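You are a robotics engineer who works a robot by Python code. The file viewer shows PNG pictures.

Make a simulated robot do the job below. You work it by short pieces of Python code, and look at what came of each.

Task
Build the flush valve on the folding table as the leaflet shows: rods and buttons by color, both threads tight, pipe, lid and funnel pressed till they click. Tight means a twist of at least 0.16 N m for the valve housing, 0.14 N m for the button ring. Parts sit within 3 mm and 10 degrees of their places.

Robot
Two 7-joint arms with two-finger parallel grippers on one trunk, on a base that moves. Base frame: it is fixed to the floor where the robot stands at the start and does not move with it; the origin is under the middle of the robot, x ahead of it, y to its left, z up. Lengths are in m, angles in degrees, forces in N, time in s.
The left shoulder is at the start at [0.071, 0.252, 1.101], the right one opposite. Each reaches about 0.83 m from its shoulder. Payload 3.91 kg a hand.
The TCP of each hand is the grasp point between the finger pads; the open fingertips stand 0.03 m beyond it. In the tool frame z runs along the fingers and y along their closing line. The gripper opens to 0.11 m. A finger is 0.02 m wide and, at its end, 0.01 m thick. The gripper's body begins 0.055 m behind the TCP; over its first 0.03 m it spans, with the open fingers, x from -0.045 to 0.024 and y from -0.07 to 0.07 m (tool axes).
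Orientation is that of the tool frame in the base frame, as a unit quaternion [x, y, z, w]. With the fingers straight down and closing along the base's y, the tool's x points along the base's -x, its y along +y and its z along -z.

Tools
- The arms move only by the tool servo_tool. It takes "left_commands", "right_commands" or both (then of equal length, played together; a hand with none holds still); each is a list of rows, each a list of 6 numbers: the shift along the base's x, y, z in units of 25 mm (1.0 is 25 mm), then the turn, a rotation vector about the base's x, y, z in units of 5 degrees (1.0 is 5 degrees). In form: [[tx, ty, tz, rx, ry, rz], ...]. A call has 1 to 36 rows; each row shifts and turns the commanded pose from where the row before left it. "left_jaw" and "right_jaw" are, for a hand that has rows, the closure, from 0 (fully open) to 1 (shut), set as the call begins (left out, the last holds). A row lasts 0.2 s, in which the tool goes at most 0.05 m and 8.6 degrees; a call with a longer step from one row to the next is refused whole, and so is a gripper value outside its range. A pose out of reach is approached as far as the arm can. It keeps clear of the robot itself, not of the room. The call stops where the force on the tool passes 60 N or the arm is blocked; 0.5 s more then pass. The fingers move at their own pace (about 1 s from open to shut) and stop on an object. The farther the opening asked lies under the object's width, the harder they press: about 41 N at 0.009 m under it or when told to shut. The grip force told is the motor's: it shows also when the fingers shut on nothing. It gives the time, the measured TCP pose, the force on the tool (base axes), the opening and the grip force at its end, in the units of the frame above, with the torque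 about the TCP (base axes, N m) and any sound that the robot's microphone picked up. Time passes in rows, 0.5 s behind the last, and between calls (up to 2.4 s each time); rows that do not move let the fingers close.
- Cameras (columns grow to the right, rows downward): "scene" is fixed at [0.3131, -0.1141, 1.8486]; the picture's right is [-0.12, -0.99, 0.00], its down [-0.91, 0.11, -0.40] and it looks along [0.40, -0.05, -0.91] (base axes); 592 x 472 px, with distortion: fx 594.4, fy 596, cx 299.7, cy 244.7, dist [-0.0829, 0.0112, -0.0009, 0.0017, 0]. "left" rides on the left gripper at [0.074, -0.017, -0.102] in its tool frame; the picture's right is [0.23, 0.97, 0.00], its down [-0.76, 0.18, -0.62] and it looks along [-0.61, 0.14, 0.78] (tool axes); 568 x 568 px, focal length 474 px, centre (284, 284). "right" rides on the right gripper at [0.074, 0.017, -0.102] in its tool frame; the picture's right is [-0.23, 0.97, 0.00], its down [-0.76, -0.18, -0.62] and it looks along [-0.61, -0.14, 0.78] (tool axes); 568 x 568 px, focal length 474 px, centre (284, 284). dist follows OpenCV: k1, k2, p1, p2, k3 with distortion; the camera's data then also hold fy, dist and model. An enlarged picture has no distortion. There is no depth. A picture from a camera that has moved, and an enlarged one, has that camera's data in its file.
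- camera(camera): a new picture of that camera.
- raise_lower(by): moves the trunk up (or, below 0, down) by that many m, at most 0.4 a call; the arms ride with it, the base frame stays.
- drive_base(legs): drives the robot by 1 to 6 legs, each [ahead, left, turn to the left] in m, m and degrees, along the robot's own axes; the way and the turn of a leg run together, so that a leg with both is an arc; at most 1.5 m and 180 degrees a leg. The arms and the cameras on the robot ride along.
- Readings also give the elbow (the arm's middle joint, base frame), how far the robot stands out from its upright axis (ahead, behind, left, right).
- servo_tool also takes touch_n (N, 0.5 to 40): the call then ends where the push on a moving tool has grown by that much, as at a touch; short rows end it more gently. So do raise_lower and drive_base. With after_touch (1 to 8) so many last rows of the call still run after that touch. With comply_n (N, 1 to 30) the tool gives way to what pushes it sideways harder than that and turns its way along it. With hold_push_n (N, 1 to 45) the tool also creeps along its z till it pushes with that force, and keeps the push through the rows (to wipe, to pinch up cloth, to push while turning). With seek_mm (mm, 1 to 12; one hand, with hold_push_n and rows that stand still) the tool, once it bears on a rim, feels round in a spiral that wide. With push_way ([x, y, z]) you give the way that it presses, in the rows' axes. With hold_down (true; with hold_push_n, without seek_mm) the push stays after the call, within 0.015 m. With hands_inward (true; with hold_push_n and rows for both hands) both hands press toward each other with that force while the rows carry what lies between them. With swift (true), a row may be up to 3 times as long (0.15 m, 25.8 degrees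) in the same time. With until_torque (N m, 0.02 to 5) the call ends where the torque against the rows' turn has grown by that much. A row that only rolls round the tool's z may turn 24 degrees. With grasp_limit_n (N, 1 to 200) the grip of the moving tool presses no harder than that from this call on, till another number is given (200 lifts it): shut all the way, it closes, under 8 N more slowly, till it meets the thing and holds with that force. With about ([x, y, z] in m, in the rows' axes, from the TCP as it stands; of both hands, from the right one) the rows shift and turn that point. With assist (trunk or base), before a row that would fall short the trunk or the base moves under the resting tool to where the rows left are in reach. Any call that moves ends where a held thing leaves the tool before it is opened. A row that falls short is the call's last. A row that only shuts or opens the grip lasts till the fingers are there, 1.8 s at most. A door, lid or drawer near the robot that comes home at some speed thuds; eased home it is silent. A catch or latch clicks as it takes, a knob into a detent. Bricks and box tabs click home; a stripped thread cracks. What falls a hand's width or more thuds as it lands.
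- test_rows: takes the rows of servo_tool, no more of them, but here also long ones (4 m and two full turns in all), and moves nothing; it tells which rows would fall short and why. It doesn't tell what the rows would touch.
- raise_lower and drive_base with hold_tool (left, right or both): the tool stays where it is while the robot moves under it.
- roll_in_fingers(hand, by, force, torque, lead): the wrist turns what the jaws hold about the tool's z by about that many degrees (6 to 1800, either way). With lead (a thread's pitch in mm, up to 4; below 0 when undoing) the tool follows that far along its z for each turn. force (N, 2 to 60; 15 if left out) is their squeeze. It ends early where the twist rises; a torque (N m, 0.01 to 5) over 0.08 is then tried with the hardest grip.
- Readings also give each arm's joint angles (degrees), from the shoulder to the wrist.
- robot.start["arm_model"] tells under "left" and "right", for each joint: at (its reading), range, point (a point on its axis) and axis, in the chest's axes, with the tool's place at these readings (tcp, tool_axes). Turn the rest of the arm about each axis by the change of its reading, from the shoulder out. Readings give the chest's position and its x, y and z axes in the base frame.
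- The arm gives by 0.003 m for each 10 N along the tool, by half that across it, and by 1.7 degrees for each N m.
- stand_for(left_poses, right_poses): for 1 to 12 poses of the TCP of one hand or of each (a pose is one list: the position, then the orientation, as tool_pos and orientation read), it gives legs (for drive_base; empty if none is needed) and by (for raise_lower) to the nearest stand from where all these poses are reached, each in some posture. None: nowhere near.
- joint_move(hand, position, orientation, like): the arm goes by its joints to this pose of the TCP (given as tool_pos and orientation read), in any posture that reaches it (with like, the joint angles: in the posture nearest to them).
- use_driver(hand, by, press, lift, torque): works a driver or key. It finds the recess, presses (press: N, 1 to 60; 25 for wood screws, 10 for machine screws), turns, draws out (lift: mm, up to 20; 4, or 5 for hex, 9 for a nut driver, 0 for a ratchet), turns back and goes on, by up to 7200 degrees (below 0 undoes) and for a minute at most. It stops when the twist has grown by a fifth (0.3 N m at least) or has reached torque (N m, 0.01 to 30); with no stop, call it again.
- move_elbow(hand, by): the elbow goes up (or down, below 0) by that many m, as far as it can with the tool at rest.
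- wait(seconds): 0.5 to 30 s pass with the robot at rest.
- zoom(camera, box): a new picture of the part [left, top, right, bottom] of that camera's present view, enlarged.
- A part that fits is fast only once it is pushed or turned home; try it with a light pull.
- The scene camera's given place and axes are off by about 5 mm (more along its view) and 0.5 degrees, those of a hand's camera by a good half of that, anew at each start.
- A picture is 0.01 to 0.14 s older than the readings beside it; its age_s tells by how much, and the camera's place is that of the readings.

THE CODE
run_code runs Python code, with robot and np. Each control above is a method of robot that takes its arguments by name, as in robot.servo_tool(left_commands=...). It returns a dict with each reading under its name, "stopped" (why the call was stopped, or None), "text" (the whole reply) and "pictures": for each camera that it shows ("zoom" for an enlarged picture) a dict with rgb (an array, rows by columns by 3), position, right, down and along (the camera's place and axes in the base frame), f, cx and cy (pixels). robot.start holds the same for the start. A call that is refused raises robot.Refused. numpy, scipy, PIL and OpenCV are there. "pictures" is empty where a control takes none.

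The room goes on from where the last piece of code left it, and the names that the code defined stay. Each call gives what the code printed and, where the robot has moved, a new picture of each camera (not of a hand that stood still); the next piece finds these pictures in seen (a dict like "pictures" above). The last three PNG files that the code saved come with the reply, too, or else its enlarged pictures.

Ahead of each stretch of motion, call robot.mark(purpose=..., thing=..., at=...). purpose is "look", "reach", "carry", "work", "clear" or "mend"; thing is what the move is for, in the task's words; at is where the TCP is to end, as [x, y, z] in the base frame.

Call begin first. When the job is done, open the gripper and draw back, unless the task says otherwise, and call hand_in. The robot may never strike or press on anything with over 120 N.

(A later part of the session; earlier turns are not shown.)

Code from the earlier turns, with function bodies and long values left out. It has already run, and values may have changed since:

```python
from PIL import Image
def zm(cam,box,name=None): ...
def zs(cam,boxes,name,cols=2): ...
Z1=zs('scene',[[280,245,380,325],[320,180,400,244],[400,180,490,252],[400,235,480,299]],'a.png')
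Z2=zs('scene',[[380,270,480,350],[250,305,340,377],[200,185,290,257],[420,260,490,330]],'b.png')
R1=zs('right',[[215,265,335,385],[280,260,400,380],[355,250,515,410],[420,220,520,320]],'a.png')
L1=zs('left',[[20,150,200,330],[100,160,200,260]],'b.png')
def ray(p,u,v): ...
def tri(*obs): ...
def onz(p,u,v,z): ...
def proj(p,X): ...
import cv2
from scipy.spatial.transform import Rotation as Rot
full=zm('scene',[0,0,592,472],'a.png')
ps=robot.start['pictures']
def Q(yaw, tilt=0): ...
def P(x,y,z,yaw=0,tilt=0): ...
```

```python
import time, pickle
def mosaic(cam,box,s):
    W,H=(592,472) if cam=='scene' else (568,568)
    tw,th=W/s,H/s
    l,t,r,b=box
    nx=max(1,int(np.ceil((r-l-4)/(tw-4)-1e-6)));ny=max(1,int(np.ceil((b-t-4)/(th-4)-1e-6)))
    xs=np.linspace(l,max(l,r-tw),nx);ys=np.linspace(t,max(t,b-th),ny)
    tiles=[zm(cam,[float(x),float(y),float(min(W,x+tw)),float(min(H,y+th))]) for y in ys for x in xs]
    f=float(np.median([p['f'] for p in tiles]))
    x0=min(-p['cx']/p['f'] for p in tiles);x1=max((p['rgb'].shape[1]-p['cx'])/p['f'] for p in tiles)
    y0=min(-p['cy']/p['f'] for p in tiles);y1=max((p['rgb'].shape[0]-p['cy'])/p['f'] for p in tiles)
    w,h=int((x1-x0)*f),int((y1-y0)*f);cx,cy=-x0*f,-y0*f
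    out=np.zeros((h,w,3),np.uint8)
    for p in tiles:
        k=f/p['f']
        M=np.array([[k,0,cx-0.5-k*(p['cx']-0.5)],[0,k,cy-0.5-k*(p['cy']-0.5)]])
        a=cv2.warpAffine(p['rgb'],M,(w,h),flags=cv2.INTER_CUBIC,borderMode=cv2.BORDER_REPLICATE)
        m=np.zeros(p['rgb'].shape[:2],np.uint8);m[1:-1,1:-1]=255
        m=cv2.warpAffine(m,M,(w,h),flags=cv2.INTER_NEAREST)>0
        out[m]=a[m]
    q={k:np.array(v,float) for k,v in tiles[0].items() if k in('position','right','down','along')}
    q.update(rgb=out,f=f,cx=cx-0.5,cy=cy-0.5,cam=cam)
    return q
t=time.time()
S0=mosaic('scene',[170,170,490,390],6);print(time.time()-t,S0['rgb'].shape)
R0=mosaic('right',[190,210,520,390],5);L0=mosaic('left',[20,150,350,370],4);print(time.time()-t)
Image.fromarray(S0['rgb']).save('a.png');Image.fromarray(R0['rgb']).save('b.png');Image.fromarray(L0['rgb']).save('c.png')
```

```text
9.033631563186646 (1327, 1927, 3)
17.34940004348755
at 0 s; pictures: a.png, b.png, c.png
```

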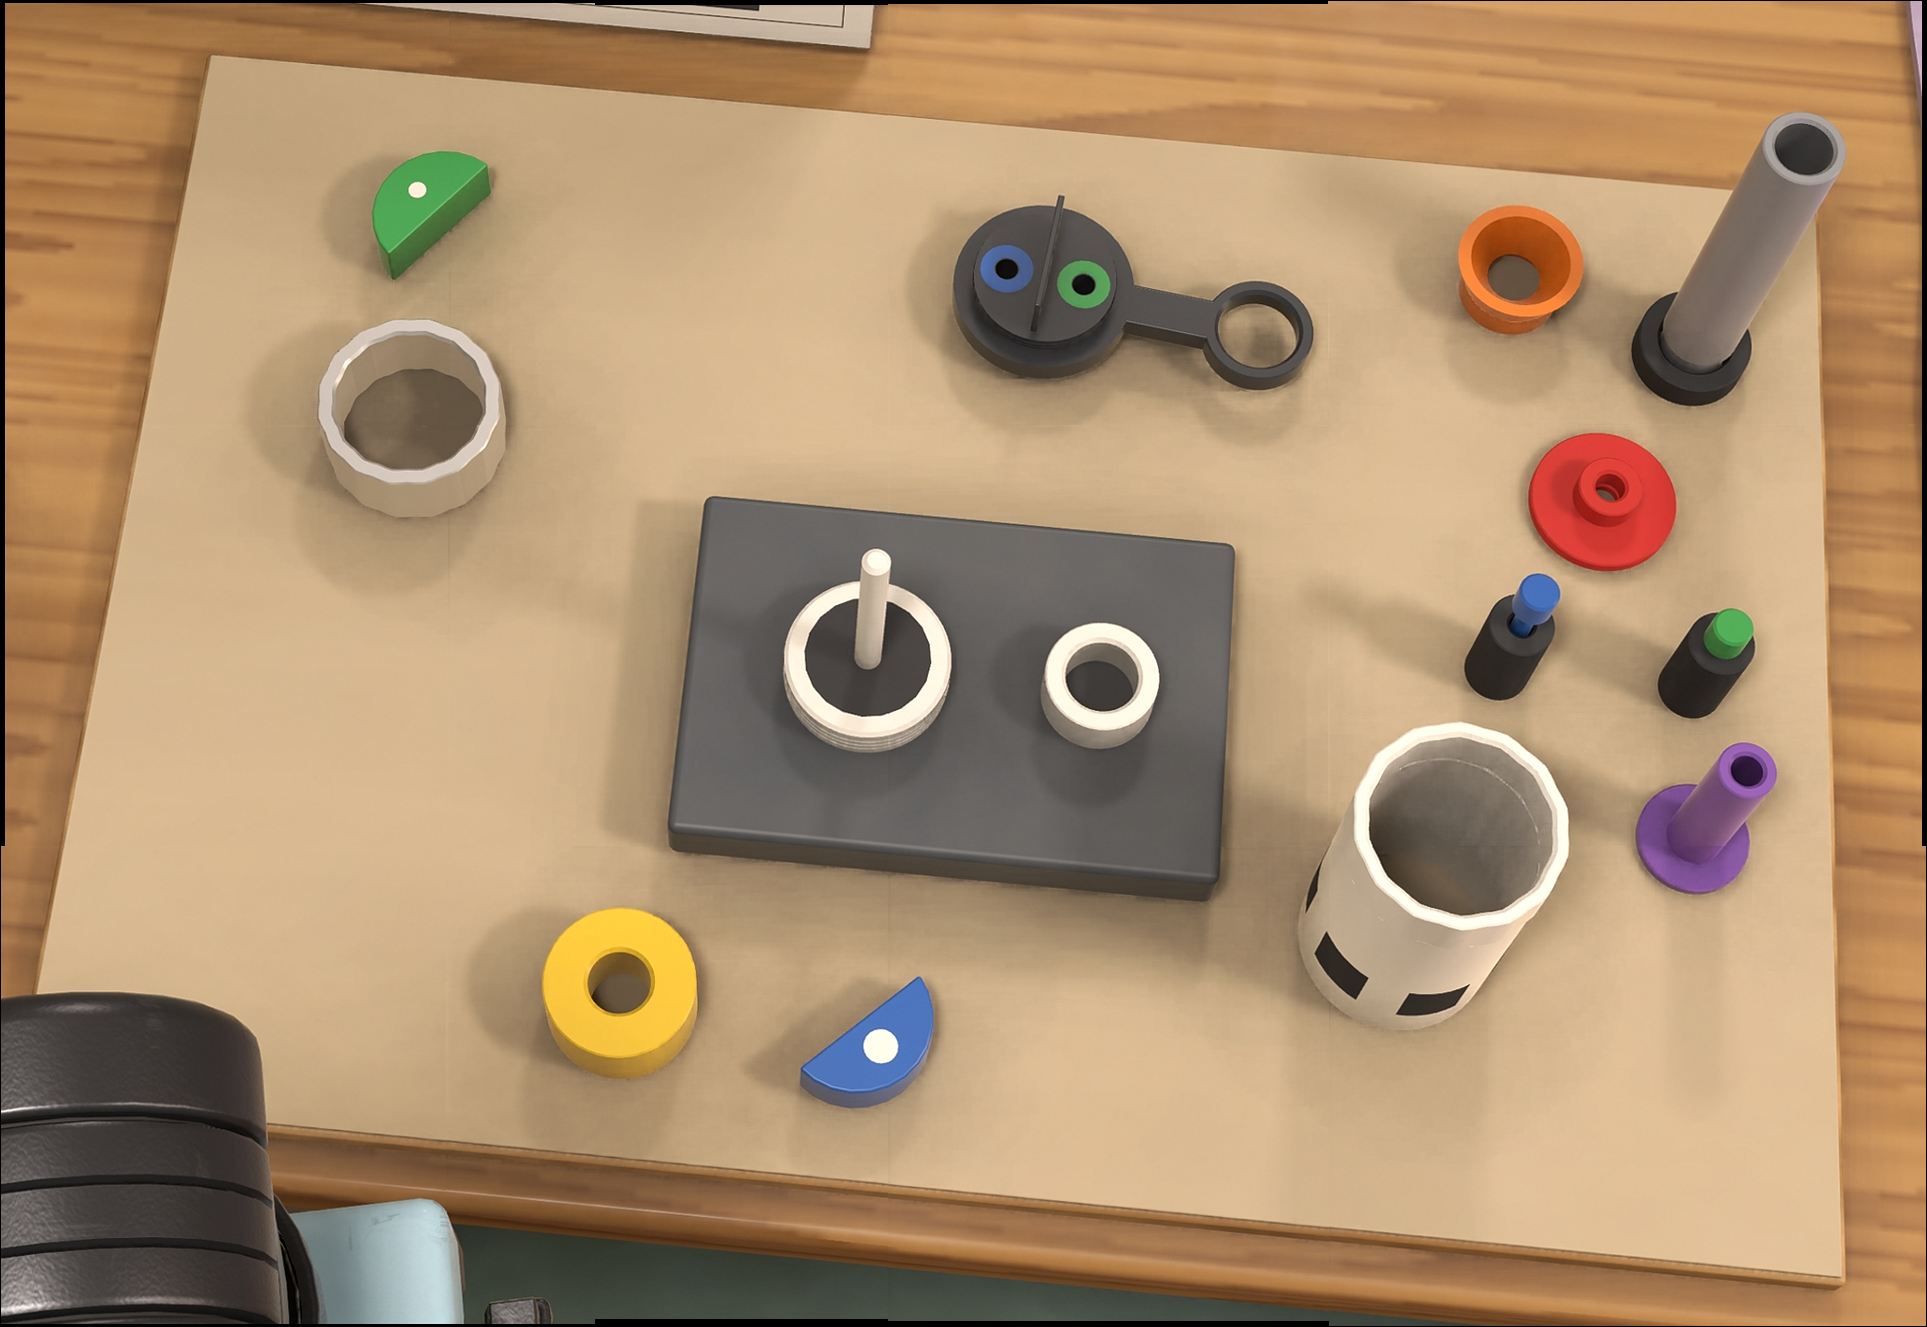

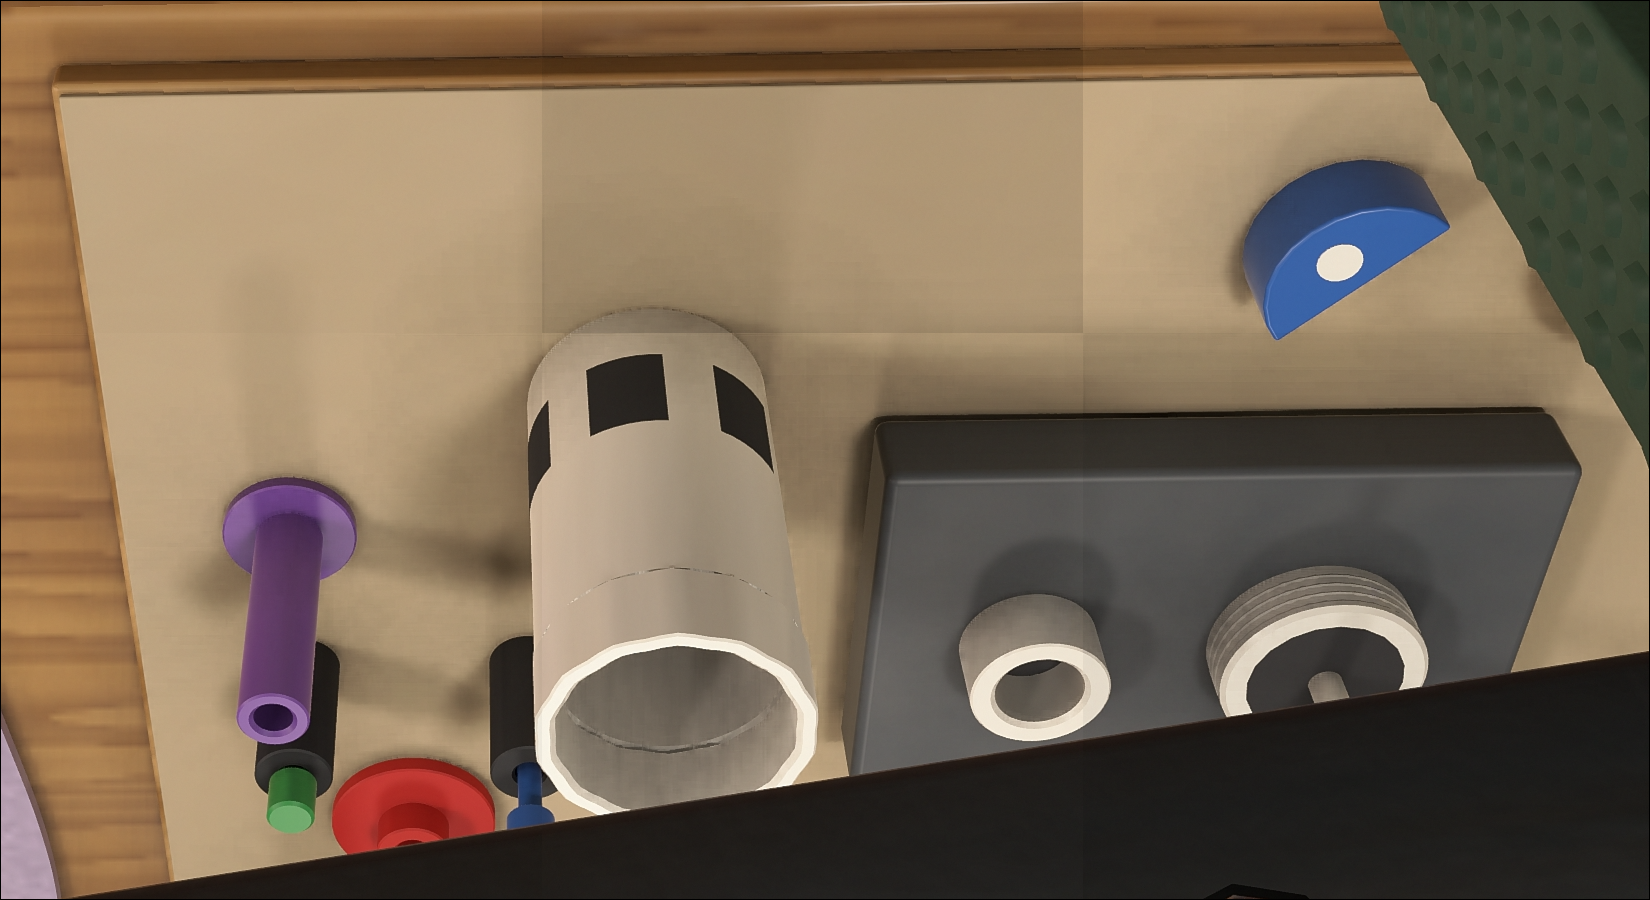

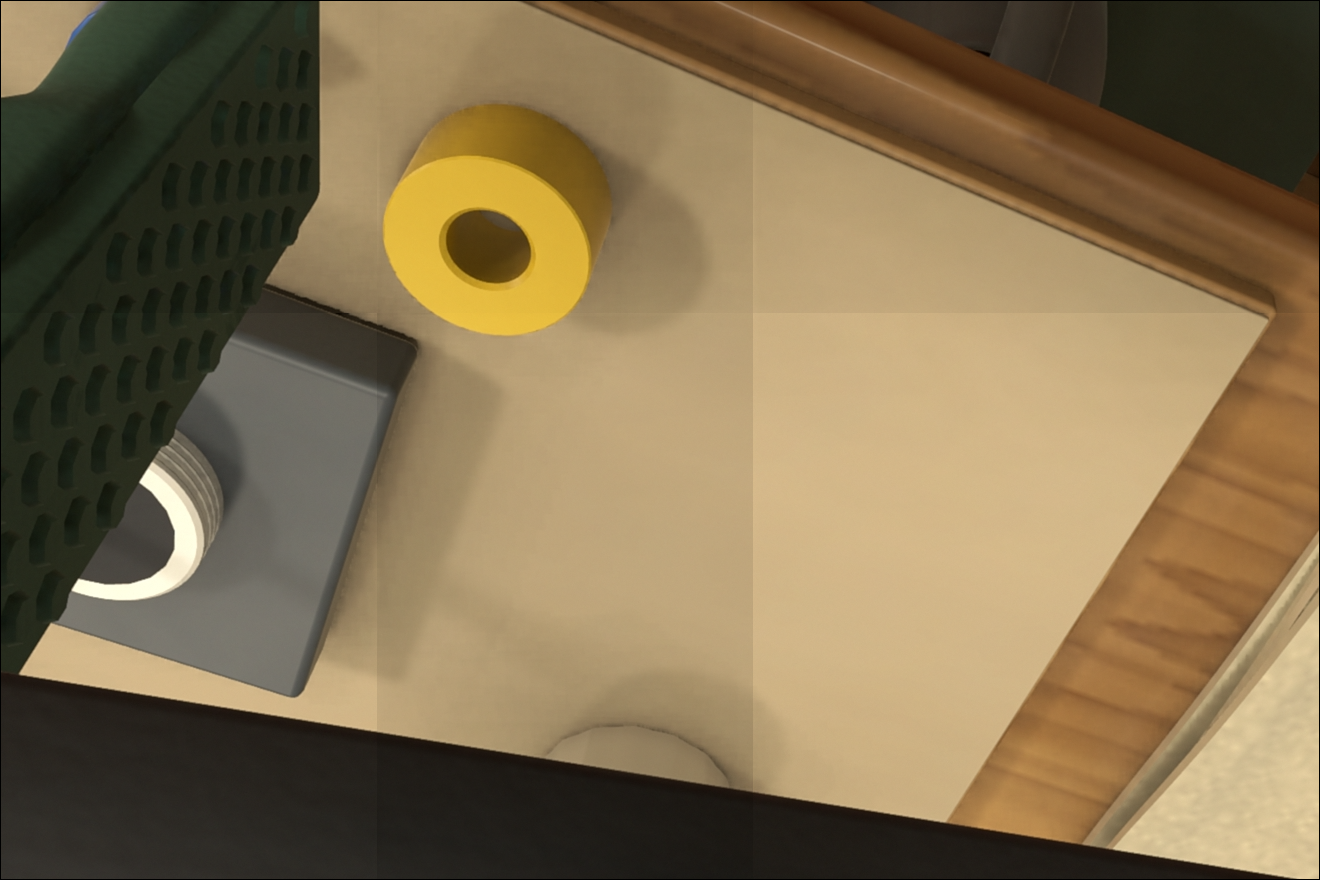

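```python
from scipy.optimize import least_squares
AM=robot.start['arm_model']
def fk(hand,q):
    m=AM[hand];R=np.eye(3);t=np.zeros(3);pts=[]
    for i in range(7):
        ax=np.array(m['axis'][i]);ax/=np.linalg.norm(ax);p=np.array(m['point'][i])
        pts.append(R@p+t)
        Ri=Rot.from_rotvec(ax*np.radians(q[i]-m['at'][i])).as_matrix()
        t=R@(p-Ri@p)+t;R=R@Ri
    return R@np.array(m['tcp'])+t,R@np.array(m['tool_axes']).T,pts
st=robot.start
Cp=np.array(st['chest position']);CA=np.array(st['chest axes']).T
for h in('left','right'):
    p,R,pts=fk(h,st[h+'_joint angles']);print(Cp+CA@p,Rot.from_matrix(CA@R).as_quat(),Cp+CA@pts[1],Cp+CA@pts[3],Cp+CA@pts[5])
def ik(hand,pos,R,Cp,CA,q0):
    pt=CA.T@(np.array(pos)-Cp);Rt=CA.T@R.as_matrix();rg=np.array(AM[hand]['range'])
    def f(q):
        p,Rq,_=fk(hand,q);return np.r_[(p-pt)*1000,np.degrees(Rot.from_matrix(Rq@Rt.T).as_rotvec())*3,(q-q0)*0.003]
    s=least_squares(f,np.clip(q0,rg[:,0]+4,rg[:,1]-4),bounds=(rg[:,0]+3,rg[:,1]-3),max_nfev=60)
    return s.x,np.linalg.norm(s.fun[:6])
def chest_at(x,y,hd,dz=0):
    Rz=Rot.from_euler('z',hd,degrees=True).as_matrix()
    return Rz@Cp+[x,y,dz],Rz@CA
tests={'right':[('red',(0.716,-0.423,0.855),-12),('pipe',(0.763,-0.46,0.96),-12),('pipe up',(0.763,-0.46,1.06),-12),('funnel',(0.793,-0.409,0.855),-12),('lid',(0.807,-0.258,0.855),78),('lid-',(0.807,-0.258,0.855),-102),('purple',(0.603,-0.428,0.89),-12),('seat',(0.678,-0.186,0.89),-12),('seat hi',(0.678,-0.186,1.07),-12),('seat hi78',(0.678,-0.186,1.07),78),('blue',(0.568,-0.176,0.855),-12),('yellow',(0.59,-0.103,0.855),-12),('ring',(0.785,-0.054,0.855),-12),('green',(0.864,-0.062,0.855),-12)],
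'left':[('seat hi',(0.678,-0.186,1.05),-12),('blue',(0.568,-0.176,0.855),-12),('yellow',(0.59,-0.103,0.855),-12),('ring',(0.785,-0.054,0.855),-12),('green',(0.864,-0.062,0.855),-60)]}
for stand in [(0.203,-0.113,-12,0),(0.225,-0.09,-12,0)]:
    c,A=chest_at(*stand);print(stand)
    for h in tests:
        for n,p,y in tests[h]:
            q,e=ik(h,p,Q(y),c,A,np.array(st[h+'_joint angles']));print(' ',h,n,q.round(0),round(e,1))
```

```text
[ 0.4322 -0.0153  1.1017] [-0.0009  1.     -0.0005  0.0002] [0.0708 0.2525 1.1   ] [0.3982 0.2644 1.1653] [ 0.4321 -0.0151  1.2917]
[ 0.299  -0.3112  1.1554] [-0.      1.      0.     -0.0003] [ 0.0708 -0.2515  1.1   ] [ 0.1027 -0.5372  1.2703] [ 0.2991 -0.3112  1.3454]
(0.203, -0.113, -12, 0)
  right red [ -63.  144.   85.   89.  -92.   83. -127.] 1.3
  right pipe [ -55.  144.   90.   79.  -87.   90. -137.] 15.4
  right pipe up [ -45.  144.   90.   77.  -80.   96. -138.] 25.2
  right funnel [ -63.  144.   85.   84.  -93.   71. -132.] 50.3
  right lid [ -62.  144.   78.  108. -121.   50. -169.] 145.6
  right lid- [-63. 144.  83.  98. -97.  54. -26.] 124.2
  right purple [ -24.  142.   40.  117.  -73.   56. -119.] 0.0
  right seat [-63. 144.  87. 116. -97.  62. -99.] 108.5
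  right seat hi [ -40.  144.   90.  113.  -73.   67. -101.] 112.9
  right seat hi78 [ -41.  144.   92.  120.  -84.   67. -169.] 124.2
  right blue [ -63.  144.   81.  129. -101.   62.  -85.] 89.9
  right yellow [ -63.  144.   80.  129. -103.   51.  -85.] 145.7
  right ring [ -63.  144.   80.  113. -103.   37.  -99.] 241.0
  right green [ -63.  144.   81.  106. -103.   34. -105.] 271.9
  left seat hi [ 124.   14.  -71.   92.  -85.  110. -100.] 0.0
  left blue [ 105.   17.  -86.  117. -103.   96.  -81.] 0.0
  left yellow [ 104.   31.  -84.  125. -103.   96.  -87.] 0.0
  left ring [ 108.   34.  -82.   90. -100.   91. -125.] 0.0
  left green [ 124.   27. -108.   77.  -90.   73. -169.] 36.5
(0.225, -0.09, -12, 0)
  right red [ -44.  144.   57.   93.  -78.   66. -129.] 0.0
  right pipe [ -45.  144.   73.   78.  -76.   85. -140.] 0.0
  right pipe up [ -44.  144.   90.   75.  -80.  101. -140.] 6.0
  right funnel [ -63.  144.   85.   82.  -92.   76. -133.] 29.5
  right lid [ -60.  144.   76.  109. -118.   54. -169.] 127.8
  right lid- [-63. 144.  83.  98. -96.  59. -27.] 101.1
  right purple [ -20.  139.   35.  121.  -74.   55. -120.] 0.0
  right seat [-63. 144.  88. 117. -96.  67. -98.] 86.9
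  right seat hi [ -39.  144.   90.  114.  -71.   72. -101.] 91.8
  right seat hi78 [ -41.  144.   93.  121.  -81.   73. -169.] 105.1
  right blue [ -63.  144.   81.  131. -100.   67.  -84.] 70.7
  right yellow [ -63.  144.   80.  130. -103.   55.  -84.] 125.2
  right ring [ -63.  144.   81.  113. -102.   40.  -99.] 215.8
  right green [ -63.  144.   81.  107. -102.   36. -105.] 245.5
  left seat hi [124.  10. -71.  92. -85. 110. -96.] 0.0
  left blue [ 105.   12.  -87.  116. -103.   96.  -77.] 0.0
  left yellow [ 104.   26.  -85.  125. -103.   97.  -82.] 0.0
  left ring [ 107.   32.  -82.   93. -100.   92. -120.] 0.0
  left green [ 123.   25. -105.   78.  -90.   76. -169.] 26.0
at 0 s; pictures: none, as the robot has not moved
```

```python
rng=np.random.default_rng(0)
c,A=chest_at(0.215,-0.10,-12)
rg=np.array(AM['right']['range'])
sols=[]
for i in range(60):
    q,e=ik('right',(0.678,-0.186,0.95),Q(-12),c,A,rng.uniform(rg[:,0],rg[:,1]))
    if e<0.5: sols.append((q,c+A@fk('right',q)[2][3]))
for q,el in sorted(sols,key=lambda s:s[0][0]): print(q.round(0),el.round(2))
for h in('left','right'):
    p,R,pts=fk(h,np.zeros(7));print(p,R.round(2),np.array(pts).round(3))
```

```text
[ 106.    7.  -66.   94.   77. -112.   81.] [ 0.55 -0.44  1.03]
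[ 106.    7.  -66.   94.   77. -112.   81.] [ 0.55 -0.44  1.03]
[ 106.    7.  -66.   94.   77. -112.   81.] [ 0.55 -0.44  1.03]
[ 106.    7.  -66.   94.   77. -112.   81.] [ 0.55 -0.44  1.03]
[ 108.    8.  -69.   94.   79. -110.   82.] [ 0.55 -0.45  1.04]
[ 108.    8.  -69.   94. -101.  109.  -98.] [ 0.55 -0.45  1.04]
[ 109.    9.  -71.   94.   81. -108.   82.] [ 0.55 -0.45  1.05]
[114.  10. -76.  94. -95. 103. -97.] [ 0.55 -0.46  1.07]
[118.  11. -81.  94. -91.  99. -97.] [ 0.55 -0.46  1.1 ]
[121.  11. -84.  94.  91. -96.  83.] [ 0.55 -0.46  1.11]
[125.  12. -90.  94.  96. -91.  83.] [ 0.55 -0.47  1.13]
[128.  11. -93.  94.  98. -88.  82.] [ 0.55 -0.46  1.15]
[129.  11. -95.  94.  99. -87.  82.] [ 0.55 -0.46  1.15]
[130.  11. -95.  94. -81.  86. -98.] [ 0.54 -0.46  1.15]
[131.  11. -96.  94. -79.  85. -98.] [ 0.54 -0.46  1.16]
[131.  11. -97.  94. 101. -85.  82.] [ 0.54 -0.46  1.16]
[ 134.   11. -101.   94.  -76.   81.  -99.] [ 0.54 -0.46  1.18]
[ 135.   11. -101.   94.  -76.   81.  -99.] [ 0.54 -0.46  1.18]
[ 142.    9. -109.   94.  111.  -74.   78.] [ 0.53 -0.45  1.22]
[ 145.    7. -114.   94.  -64.   70. -103.] [ 0.53 -0.44  1.23]
[ 160.   -3. -133.   94.  139.  -54.   63.] [ 0.5  -0.38  1.3 ]
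[ 161.   -3. -134.   94.  140.  -54.   62.] [ 0.5  -0.37  1.3 ]
[ 0.0201  0.2518 -0.8299] [[-1.  0. -0.]
 [ 0.  1. -0.]
 [ 0. -0. -1.]] [[ 0.02   0.182  0.   ]
 [ 0.02   0.252  0.   ]
 [ 0.02   0.252 -0.1  ]
 [ 0.05   0.252 -0.333]
 [ 0.02   0.252 -0.431]
 [ 0.02   0.252 -0.64 ]
 [ 0.02   0.252 -0.695]]
[ 0.0199 -0.252  -0.83  ] [[-1.  0.  0.]
 [ 0.  1. -0.]
 [-0. -0. -1.]] [[ 0.02  -0.182  0.   ]
 [ 0.02  -0.252  0.   ]
 [ 0.02  -0.252 -0.1  ]
 [ 0.05  -0.252 -0.333]
 [ 0.02  -0.252 -0.431]
 [ 0.02  -0.252 -0.64 ]
 [ 0.02  -0.252 -0.695]]
at 0 s; pictures: none, as the robot has not moved
```

```python
state=dict(robot.start)
def upd(r,show=True,h=None):
    state.update({k:v for k,v in r.items() if k!='pictures'})
    if show: print(r['text'])
    return r
def tag(p):
    if p['cam']!='scene':
        p['tp']=np.array(state[p['cam']+'_tool_pos']);p['tq']=np.array(state[p['cam']+'_orientation'])
    return p
for p in (S0,R0,L0): tag(p)
robot.mark(purpose='reach',thing='red seal disc',at=[0.716,-0.423,0.855])
r=upd(robot.drive_base(legs=[[0.217,-0.072,-12.5]]))
print(r.keys())
```

```text
clock: 1.6
left_tool_pos: [0.6311, -0.21, 1.1004]
left_orientation: [0.11, 0.994, 0.001, -0.002]
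left_ft_force: [0.1, -0.1, 0.8]
left_torque: [-0.02, 0.05, -0.01]
left_gripper_width: 0.11
left_grasp_force: 0.1
left_joint angles: [129.0, 6.7, -67.2, 91.7, -79.2, 113.3, -90.8]
left_elbow: [0.6571, 0.0709, 1.1666]
right_tool_pos: [0.4361, -0.47, 1.1552]
right_orientation: [0.111, 0.994, 0.0, -0.001]
right_ft_force: [0.6, -0.3, -0.7]
right_torque: [0.02, 0.03, -0.01]
right_gripper_width: 0.1102
right_grasp_force: 0.1
right_joint angles: [26.3, 117.5, 43.4, 126.8, -44.0, 100.1, -127.0]
right_elbow: [0.1915, -0.6433, 1.2711]
trunk travel left (down, up): [-0.365, 0.149]
robot x, y, heading: [0.2142, -0.0985, -12.7]
stands out: [0.489, 0.301, 0.328, 0.617]
chest position: [0.2642, -0.1112, 1.1103]
chest axes: [[0.846, -0.1905, -0.498], [0.2203, 0.9754, 0.0011], [0.4856, -0.1106, 0.8672]]
dict_keys(['stopped', 'text', 'clock', 'left_tool_pos', 'left_orientation', 'left_ft_force', 'left_torque', 'left_gripper_width', 'left_grasp_force', 'left_joint angles', 'left_elbow', 'right_tool_pos', 'right_orientation', 'right_ft_force', 'right_torque', 'right_gripper_width', 'right_grasp_force', 'right_joint angles', 'right_elbow', 'trunk travel left (down, up)', 'robot x, y, heading', 'stands out', 'chest position', 'chest axes', 'pictures'])
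at 2 s; pictures: scene, right, left
```

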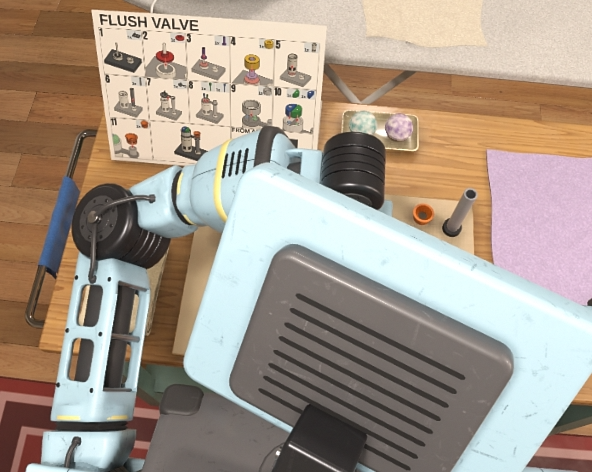

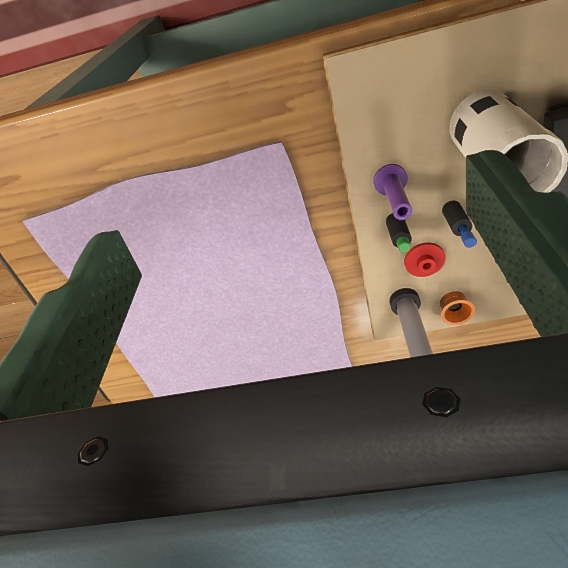

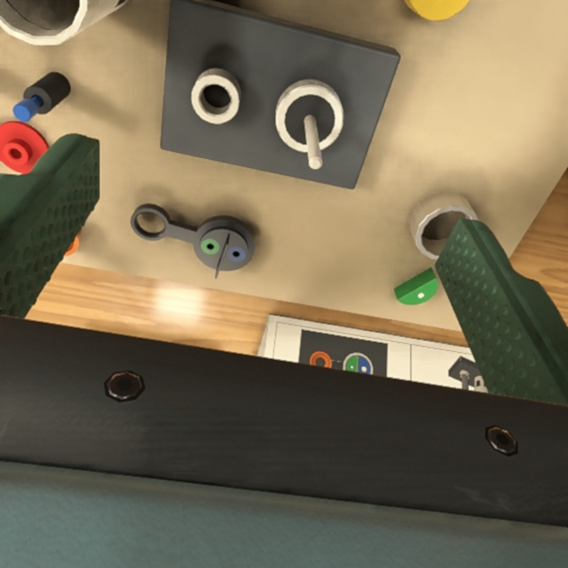

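```python
def snap(cam,box=(0,0,568,400),s=3,name=None):
    p=tag(mosaic(cam,list(box),s))
    if name: Image.fromarray(p['rgb']).save(name)
    return p
R1_=snap('right',[330,40,568,370],5,'a.png')
L1_=snap('left',[0,0,500,320],4,'b.png')
def camtool(p):
    R=Rot.from_quat(p['tq']).as_matrix()
    return R.T@(p['position']-p['tp']),R.T@np.stack([p['right'],p['down'],p['along']],1)
for p in(R0,R1_,L0,L1_): print(camtool(p)[0],camtool(p)[1].T.ravel())
print(robot.camera(camera='left')['text'])
```

```text
[ 0.0726  0.0174 -0.1039] [-0.227   0.9739  0.0014 -0.7626 -0.177  -0.6221 -0.6056 -0.1421  0.783 ]
[ 0.0743  0.0174 -0.1014] [-0.2255  0.9743 -0.0027 -0.7629 -0.1783 -0.6216 -0.606  -0.1381  0.7834]
[ 0.073  -0.0173 -0.1041] [ 0.2277  0.9738  0.0013 -0.7615  0.1789 -0.6231 -0.6069  0.1408  0.7822]
[ 0.0748 -0.0182 -0.103 ] [ 0.2263  0.9741  0.0005 -0.761   0.1771 -0.6242 -0.6081  0.1409  0.7813]
taken
at 2 s; pictures: a.png, b.png
```

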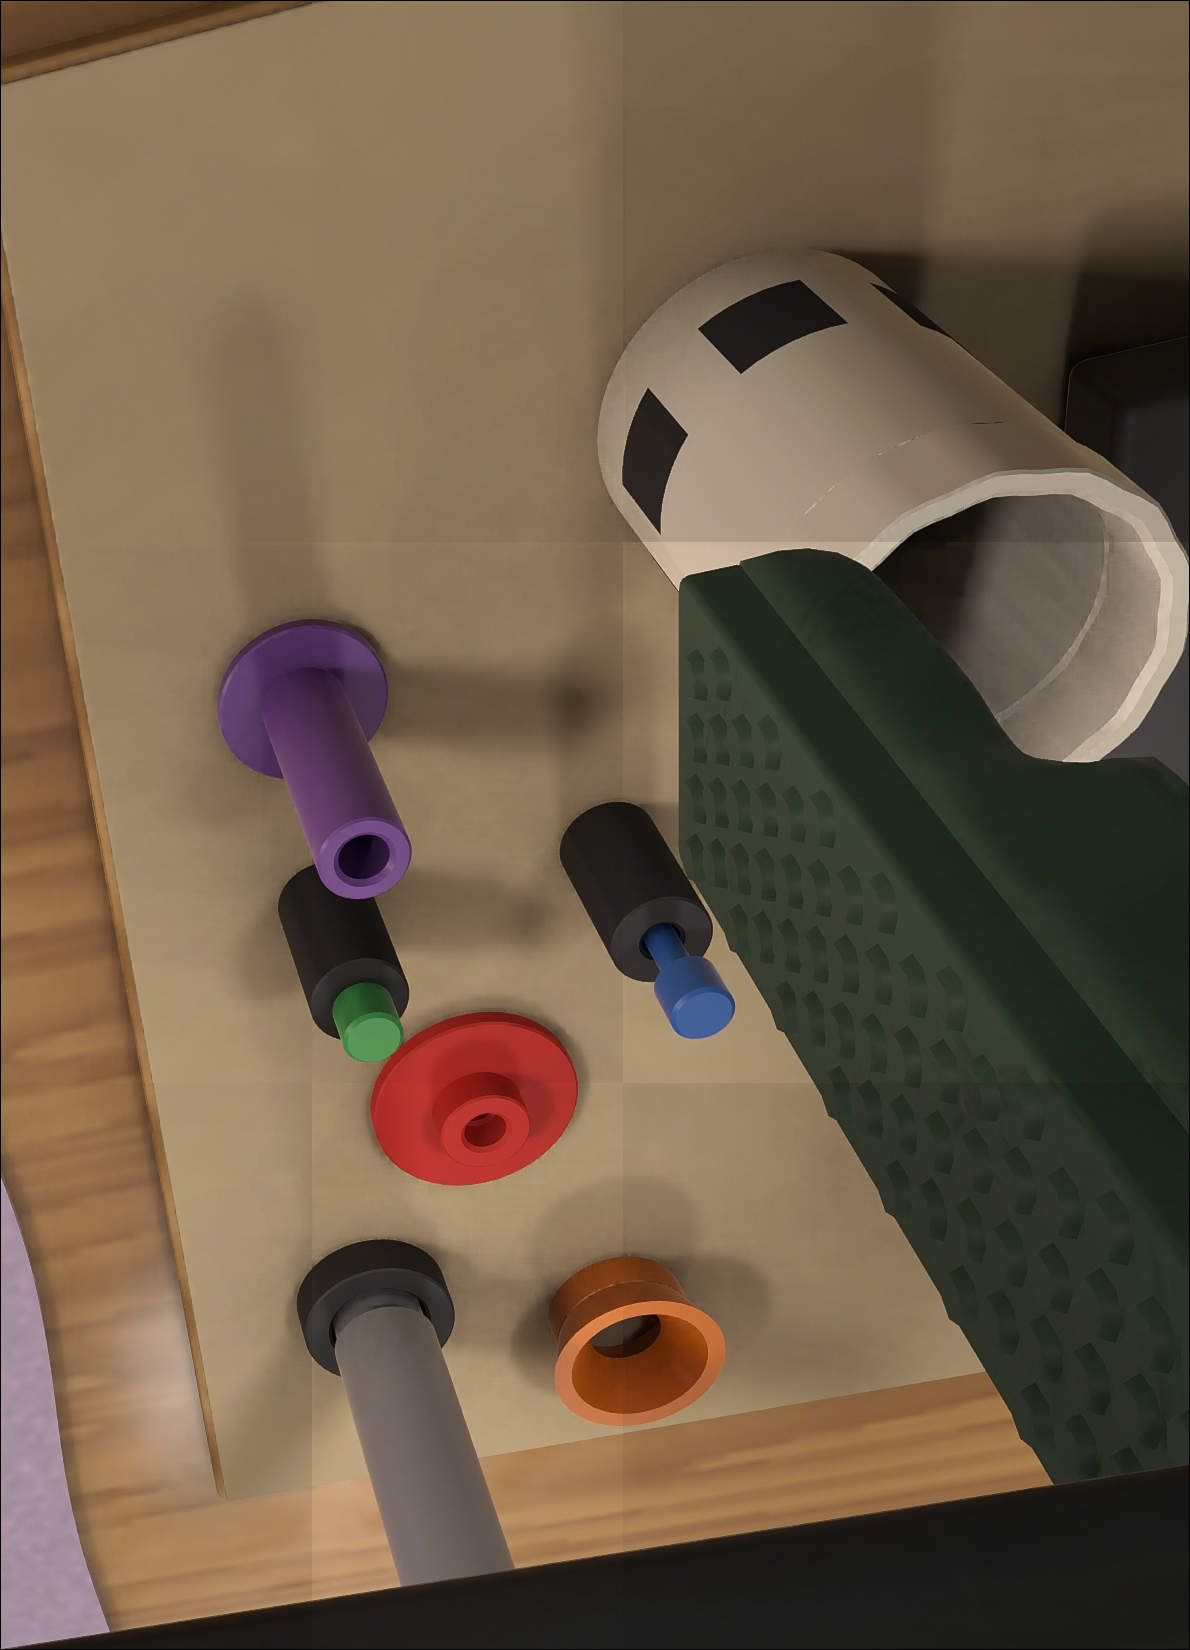

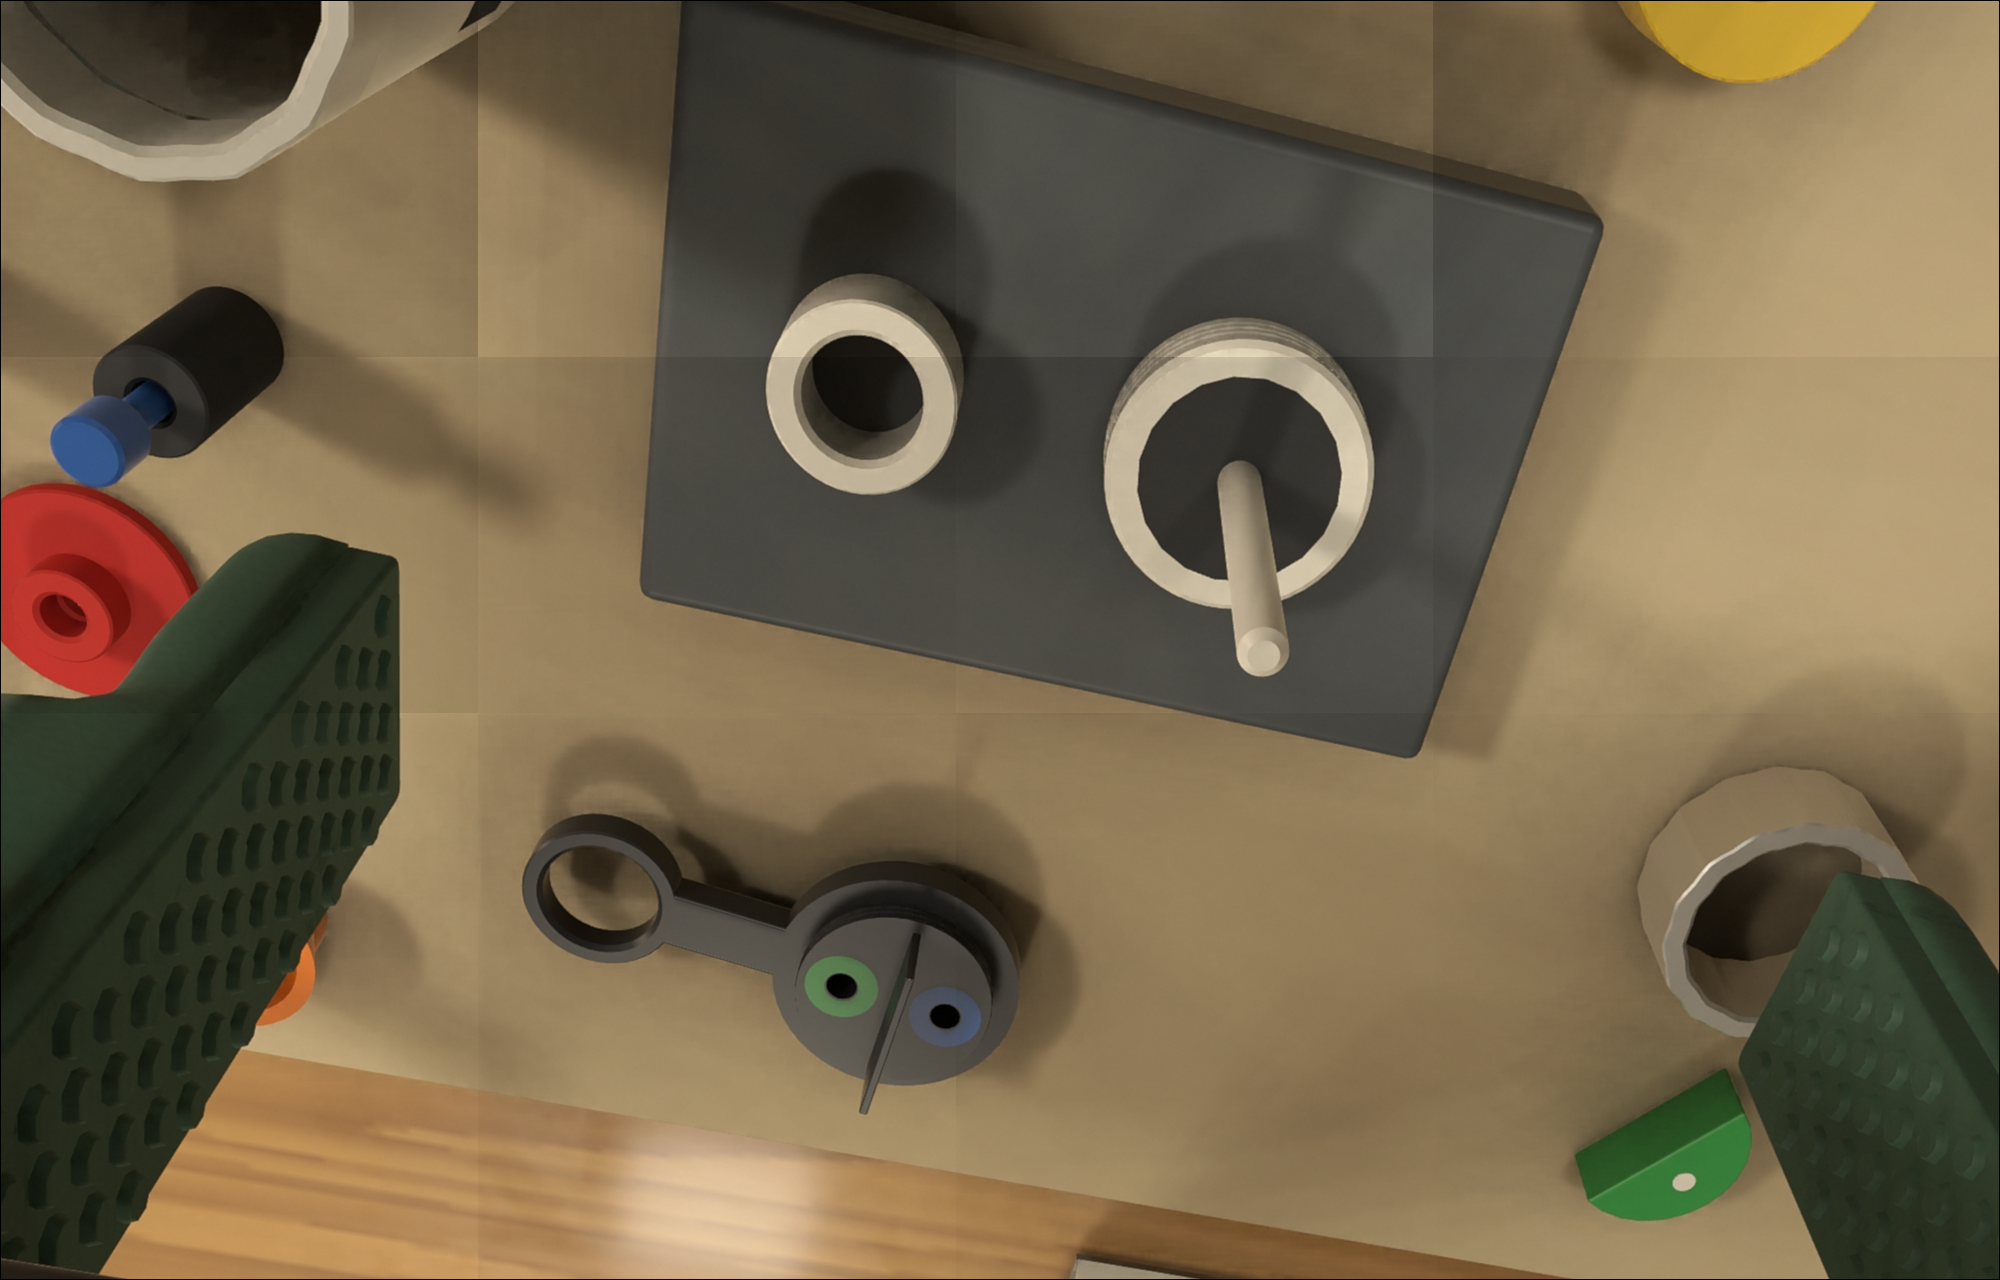

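```python
V={'S0':S0,'R0':R0,'L0':L0,'R1':R1_,'L1':L1_}
PO={'S0':dict(pin=(876,562),seat=(867,657),sock=(1102,677),pur=(1747,771),grod=(1733,628),brod=(1539,594),red=(1610,486),fun=(1521,261),hou=(1461,824),yel=(620,982),bdot=(881,1046),gdot=(417,190),lb=(1007,268),lg=(1084,284),lr=(1259,330),w1=(1469,985),w2=(1407,994),w3=(1457,1008),w4=(1396,1015),w5=(1357,999),w6=(1368,978)),
'R0':dict(sock=(1040,691),pur=(273,718),grod=(290,818),hou=(676,724),bdot=(1340,263),w1=(591,435),w2=(668,419),w3=(587,370),w4=(662,354),w5=(714,366),w6=(721,431),w7=(548,401),w8=(550,466)),
'L0':dict(yel=(487,247)),
'R1':dict(pur=(364,858),grod=(372,1039),brod=(702,1013),red=(485,1131),fun=(640,1364),w3=(699,329),w4=(800,280),w2=(847,323),w1=(741,373),w7=(648,388),w8=(688,434)),
'L1':dict(pin=(1263,656),seat=(1240,481),sock=(862,400),brod=(87,453),red=(63,614),lb=(945,1016),lg=(841,986),lr=(599,898),gdot=(1684,1182))}
def orth(M):
    u,s,vt=np.linalg.svd(M);return u@vt
def RC(p): return orth(np.stack([p['right'],p['down'],p['along']],1))
HE0={'right':(np.array([0.074,0.017,-0.102]),orth(np.array([[-0.2263,0.974,0],[-0.7622,-0.1771,-0.6227],[-0.6065,-0.1409,0.7825]]).T)),
     'left':(np.array([0.074,-0.017,-0.102]),orth(np.array([[0.2263,0.974,0],[-0.7622,0.1771,-0.6227],[-0.6065,0.1409,0.7825]]).T))}
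HE={'right':np.zeros(6),'left':np.zeros(6)}   # mm, deg in tool axes
def rv(v): return Rot.from_rotvec(np.radians(v)).as_matrix()
def prep(p):
    if 'p0' not in p: p['p0']=p['position'].copy();p['R0']=RC(p);p['d']=np.zeros(6)
def setpose(p,d):
    p['d']=np.array(d);p['position']=p['p0']+d[:3]/1000;R=rv(d[3:])@p['R0'];p['right'],p['down'],p['along']=R.T
def prior(p,he):
    if p['cam']=='scene': return p['d']/[4,4,7,.4,.4,.4]
    t0,M0=HE0[p['cam']];h=he[p['cam']];R=np.stack([p['right'],p['down'],p['along']],1)
    Rt=R@(rv(h[3:])@M0).T;tp=p['position']-Rt@(t0+h[:3]/1000)
    Rt2=p['R0']@M0.T;tp2=p['p0']-Rt2@t0
    return np.r_[(tp-p['tp'])*1000/0.5,np.degrees(Rot.from_matrix(Rt@Rot.from_quat(p['tq']).as_matrix().T).as_rotvec())/0.12,(tp-tp2)*1000/1.0,np.degrees(Rot.from_matrix(Rt@Rt2.T).as_rotvec())/0.12]
for p in V.values(): prep(p)
names=[n for n in set(k for v in PO.values() for k in v) if sum(n in v for v in PO.values())>1];names.sort()
X={n:tri(*[(V[v],*PO[v][n]) for v in PO if n in PO[v]])[0] for n in names}
def f(x):
    he={'right':x[:6],'left':x[6:12]};res=[x[:12]/np.tile([2,2,2,.25,.25,.25],2)]
    Xs=x[12+6*len(V):].reshape(-1,3)/1000
    for i,(k,p) in enumerate(V.items()):
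        setpose(p,x[12+6*i:18+6*i]);res.append(prior(p,he))
        for n,uv in PO[k].items():
            if n in names: res.append((proj(p,Xs[names.index(n)])-uv)/1.0)
    return np.concatenate(res)
s=least_squares(f,np.r_[np.zeros(12+6*len(V)),np.array([X[n] for n in names]).ravel()*1000]);f(s.x)
HE={'right':s.x[:6],'left':s.x[6:12]};print(HE,s.cost,np.abs(s.fun).max())
for k,p in V.items(): print(k,p['d'].round(2),prior(p,HE).round(1))
for n,x in zip(names,s.x[12+6*len(V):].reshape(-1,3)): X[n]=x/1000;print(n,X[n])
```

```text
{'right': array([ 2.5251, -1.2631, -1.359 , -0.1901,  0.1234,  0.2458]), 'left': array([-1.494 ,  0.6414,  1.0552, -0.1276, -0.145 , -0.1797])} 26.161007001911226 1.994373347439705
S0 [ 1.41  2.4  -3.81 -0.4  -0.02  0.06] [ 0.4  0.6 -0.5 -1.  -0.1  0.1]
R0 [-3.62 -1.67 -0.12  0.23  0.09 -0.24] [ 0.5 -0.2  0.9 -0.2  0.2 -0.3 -1.  -0.3 -1.4  0.3 -0.2  0. ]
L0 [ 0.69  0.83 -2.75  0.16 -0.12  0.14] [ 0.4 -0.2  0.8 -0.3 -0.1  0.3 -0.8  0.2 -1.7  0.2  0.2 -0.4]
R1 [-2.68 -1.05  1.93  0.15  0.08 -0.28] [-0.3  0.5 -0.3  0.9  0.1  0.1  0.  -0.5  0.6 -0.5 -0.  -0.3]
L1 [ 2.45  1.14 -1.99  0.12 -0.14  0.21] [-0.1 -0.3  0.4  0.  -0.7  0.2  0.8  0.9 -1.   0.2  0.3  0.2]
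bdot [ 0.5679 -0.1784  0.8323]
brod [ 0.6687 -0.3856  0.8775]
fun [ 0.7974 -0.4152  0.8342]
gdot [ 0.8649 -0.066   0.8326]
grod [ 0.6558 -0.4443  0.8648]
hou [ 0.5896 -0.3385  0.9165]
lb [ 0.8138 -0.2511  0.8346]
lg [ 0.8049 -0.2746  0.8354]
lr [ 0.7848 -0.3284  0.8303]
pin [ 0.6804 -0.1885  0.9287]
pur [ 0.6074 -0.4337  0.8775]
red [ 0.7201 -0.4296  0.8258]
seat [ 0.6808 -0.1884  0.8518]
sock [ 0.6661 -0.257   0.8536]
w1 [ 0.5607 -0.3476  0.853 ]
w2 [ 0.5603 -0.3298  0.8527]
w3 [ 0.5602 -0.3477  0.8306]
w4 [ 0.5599 -0.3298  0.83  ]
w5 [ 0.5659 -0.319   0.8304]
w6 [ 0.5661 -0.3191  0.8532]
w7 [ 0.5668 -0.3583  0.8306]
w8 [ 0.5666 -0.3584  0.8542]
yel [ 0.5946 -0.1048  0.8366]
at 2 s; pictures: none, as the robot has not moved
```

```python
from scipy.ndimage import map_coordinates,gaussian_filter1d
def circ(c,r,th,R=None):
    d=np.stack([np.cos(th),np.sin(th),0*th],1)*r
    return np.array(c)+(d if R is None else d@R.T)
def smooth(p):
    if 'sm' not in p: p['sm']=cv2.GaussianBlur(p['rgb'],(0,0),0.9)
    return p['sm']
def edges(p,c,r,w=5,arc=None,N=90,thr=3.0):
    # arc: (from,to) deg measured from the direction toward the camera
    a0=np.arctan2(p['position'][1]-c[1],p['position'][0]-c[0])
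    arcs=[(0,356)] if arc is None else ([arc] if np.isscalar(arc[0]) else arc)
    th=np.concatenate([a0+np.radians(np.linspace(a[0],a[1],max(6,int(N*abs(a[1]-a[0])/360)))) for a in arcs])
    uv=proj(p,circ(c,r,th));t=proj(p,circ(c,r,th+0.01))-proj(p,circ(c,r,th-0.01));t/=np.linalg.norm(t,axis=1)[:,None];n=t[:,::-1]*[1,-1]
    s=np.arange(-w-1,w+1.01,0.25);im=smooth(p);H,W=im.shape[:2];out=[]
    for a,b in zip(uv,n):
        q=a+s[:,None]*b
        if q.min()<4 or q[:,0].max()>W-5 or q[:,1].max()>H-5: continue
        v=np.stack([map_coordinates(im[:,:,k],q[:,::-1].T,order=1,output=float) for k in range(3)],1)
        g=np.linalg.norm(gaussian_filter1d(v,2,axis=0,order=1,mode='nearest'),axis=1)*4
        i=np.argmax(g)
        if 3<i<len(s)-4 and g[i]>thr: out.append(q[i])
    return np.array(out).reshape(-1,2)
def back(p,uv,z):
    d=p['along']+np.outer((uv[:,0]-p['cx'])/p['f'],p['right'])+np.outer((uv[:,1]-p['cy'])/p['f'],p['down'])
    return p['position']+d*((z-p['position'][2])/d[:,2])[:,None]
def cres(p,uv,c,r): return (np.linalg.norm(back(p,uv,c[2])[:,:2]-c[:2],axis=1)-r)*1000
def fitc(ps,c,r,free='xyr',ws=(7,4,2.5),arc=None,thr=3.0):
    if isinstance(ps,dict): ps=[ps]
    x=np.r_[c,r]*1000.;idx=['xyzr'.index(k) for k in free]
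    for w in ws:
        E=[edges(p,x[:3]/1000,x[3]/1000,w,arc,thr=thr) for p in ps]
        def f(y):
            z=x.copy();z[idx]=y;return np.concatenate([cres(p,e,z[:3]/1000,z[3]/1000) for p,e in zip(ps,E)])
        s=least_squares(f,x[idx],loss='cauchy',f_scale=0.05*w);x[idx]=s.x
    return x[:3]/1000,x[3]/1000,E,float(np.median(np.abs(s.fun)))
def ov(p,cs,pad=25,size=380,E=None,box=None):
    th=np.linspace(0,2*np.pi,73);U=[proj(p,circ(c,r,th)) for c,r in cs];a=np.concatenate(U)
    m=(a.min(0)+a.max(0))/2;h=(a.max(0)-a.min(0)).max()/2+pad
    if box is not None: m=np.array(box[:2],float);h=box[2]
    k=size/(2*h);M=np.array([[k,0,size/2-k*m[0]],[0,k,size/2-k*m[1]]])
    im=cv2.warpAffine(p['rgb'],M,(size,size),flags=cv2.INTER_CUBIC)
    for u in U:
        for q in (u-m)*k+size/2: cv2.circle(im,(int(round(q[0]*16)),int(round(q[1]*16))),14,(0,255,255),-1,cv2.LINE_AA,4)
    if E is not None:
        for q in (E-m)*k+size/2: cv2.circle(im,(int(round(q[0]*16)),int(round(q[1]*16))),12,(255,0,255),-1,cv2.LINE_AA,4)
    return im
def sheet(ims,name='a.png',cols=4):
    h,w=ims[0].shape[:2];rows=(len(ims)+cols-1)//cols;o=np.zeros((rows*h,min(cols,len(ims))*w,3),np.uint8)
    for i,a in enumerate(ims): o[i//cols*h:i//cols*h+h,i%cols*w:i%cols*w+w]=a
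    Image.fromarray(o).save(name)
def at(n,z): return np.r_[X[n][:2],z]
X['lid']=(X['lb']+X['lg'])/2;X['ring']=onz(S0,410,400,0.838);X['pipe']=onz(S0,1693,345,0.826)
o,d=ray(S0,1805,149);t=((X['pipe']-o)[:2]@d[:2])/(d[:2]@d[:2]);print('pipe top',o+t*d,X['pipe'])
ims=[]
for n,z,r,vs,free,arc in [('seat',.8505,.0245,'S0 R0 L1 L0','xyzr',None),('sock',.853,.017,'S0 R0 L1','xyzr',None),('sock',.852,.0105,'S0 R0 L1','xyzr',None),('pur',.877,.008,'S0 R0 R1','xyzr',None),('pur',.8765,.0045,'S0 R0 R1','xyzr',None),('pur',.815,.0165,'S0 R0 R1','xyzr',(90,270)),('red',.816,.0225,'S0 R1 L1','xyzr',(90,270)),('red',.8255,.010,'S0 R1 L1','xyzr',None),('fun',.834,.020,'S0 R1','xyzr',None),('yel',.836,.022,'S0 L0 L1','xyzr',None),('yel',.835,.009,'S0 L0','xyzr',None),('hou',.916,.0285,'S0 R1 R0','xyzr',None),('hou',.812,.029,'S0 R0 R1','xyzr',(-85,85)),('lid',.828,.0285,'S0 L1','xyzr',(100,240)),('ring',.838,.028,'L1 S0','xyzr',None),('pipe',.826,.019,'S0 R1','xyzr',None)]:
    ps=[V[v] for v in vs.split()];c,r,E,e=fitc(ps,at(n,z),r,free,arc=arc);print(n,c,round(r*1000,2),round(e,3));ims.append(ov(ps[-1],[(c,r)],E=E[-1]))
sheet(ims)
```

```text
pipe top [ 0.7652 -0.4669  0.9562] [ 0.7656 -0.4665  0.826 ]
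seat [ 0.6809 -0.1886  0.8508] 25.02 0.129
sock [ 0.6661 -0.257   0.8541] 17.01 0.118
sock [ 0.6661 -0.257   0.8534] 10.91 0.104
pur [ 0.6079 -0.434   0.877 ] 8.49 0.113
pur [ 0.6077 -0.4338  0.8768] 4.64 0.119
pur [ 0.6079 -0.4337  0.8141] 17.06 0.096
red [ 0.7204 -0.4296  0.8155] 23.09 0.073
red [ 0.7201 -0.4297  0.8259] 9.74 0.094
fun [ 0.7982 -0.4154  0.8334] 20.05 0.076
yel [ 0.5945 -0.1047  0.8372] 22.41 0.113
yel [ 0.5946 -0.1046  0.8364] 9.24 0.039
hou [ 0.5886 -0.3383  0.9202] 29.44 0.186
hou [ 0.5885 -0.3378  0.8109] 28.81 0.131
lid [ 0.8087 -0.2626  0.8303] 28.88 0.082
ring [ 0.7882 -0.0579  0.8369] 28.45 0.225
pipe [ 0.7685 -0.4685  0.8226] 18.02 0.064
at 2 s; pictures: a.png
```

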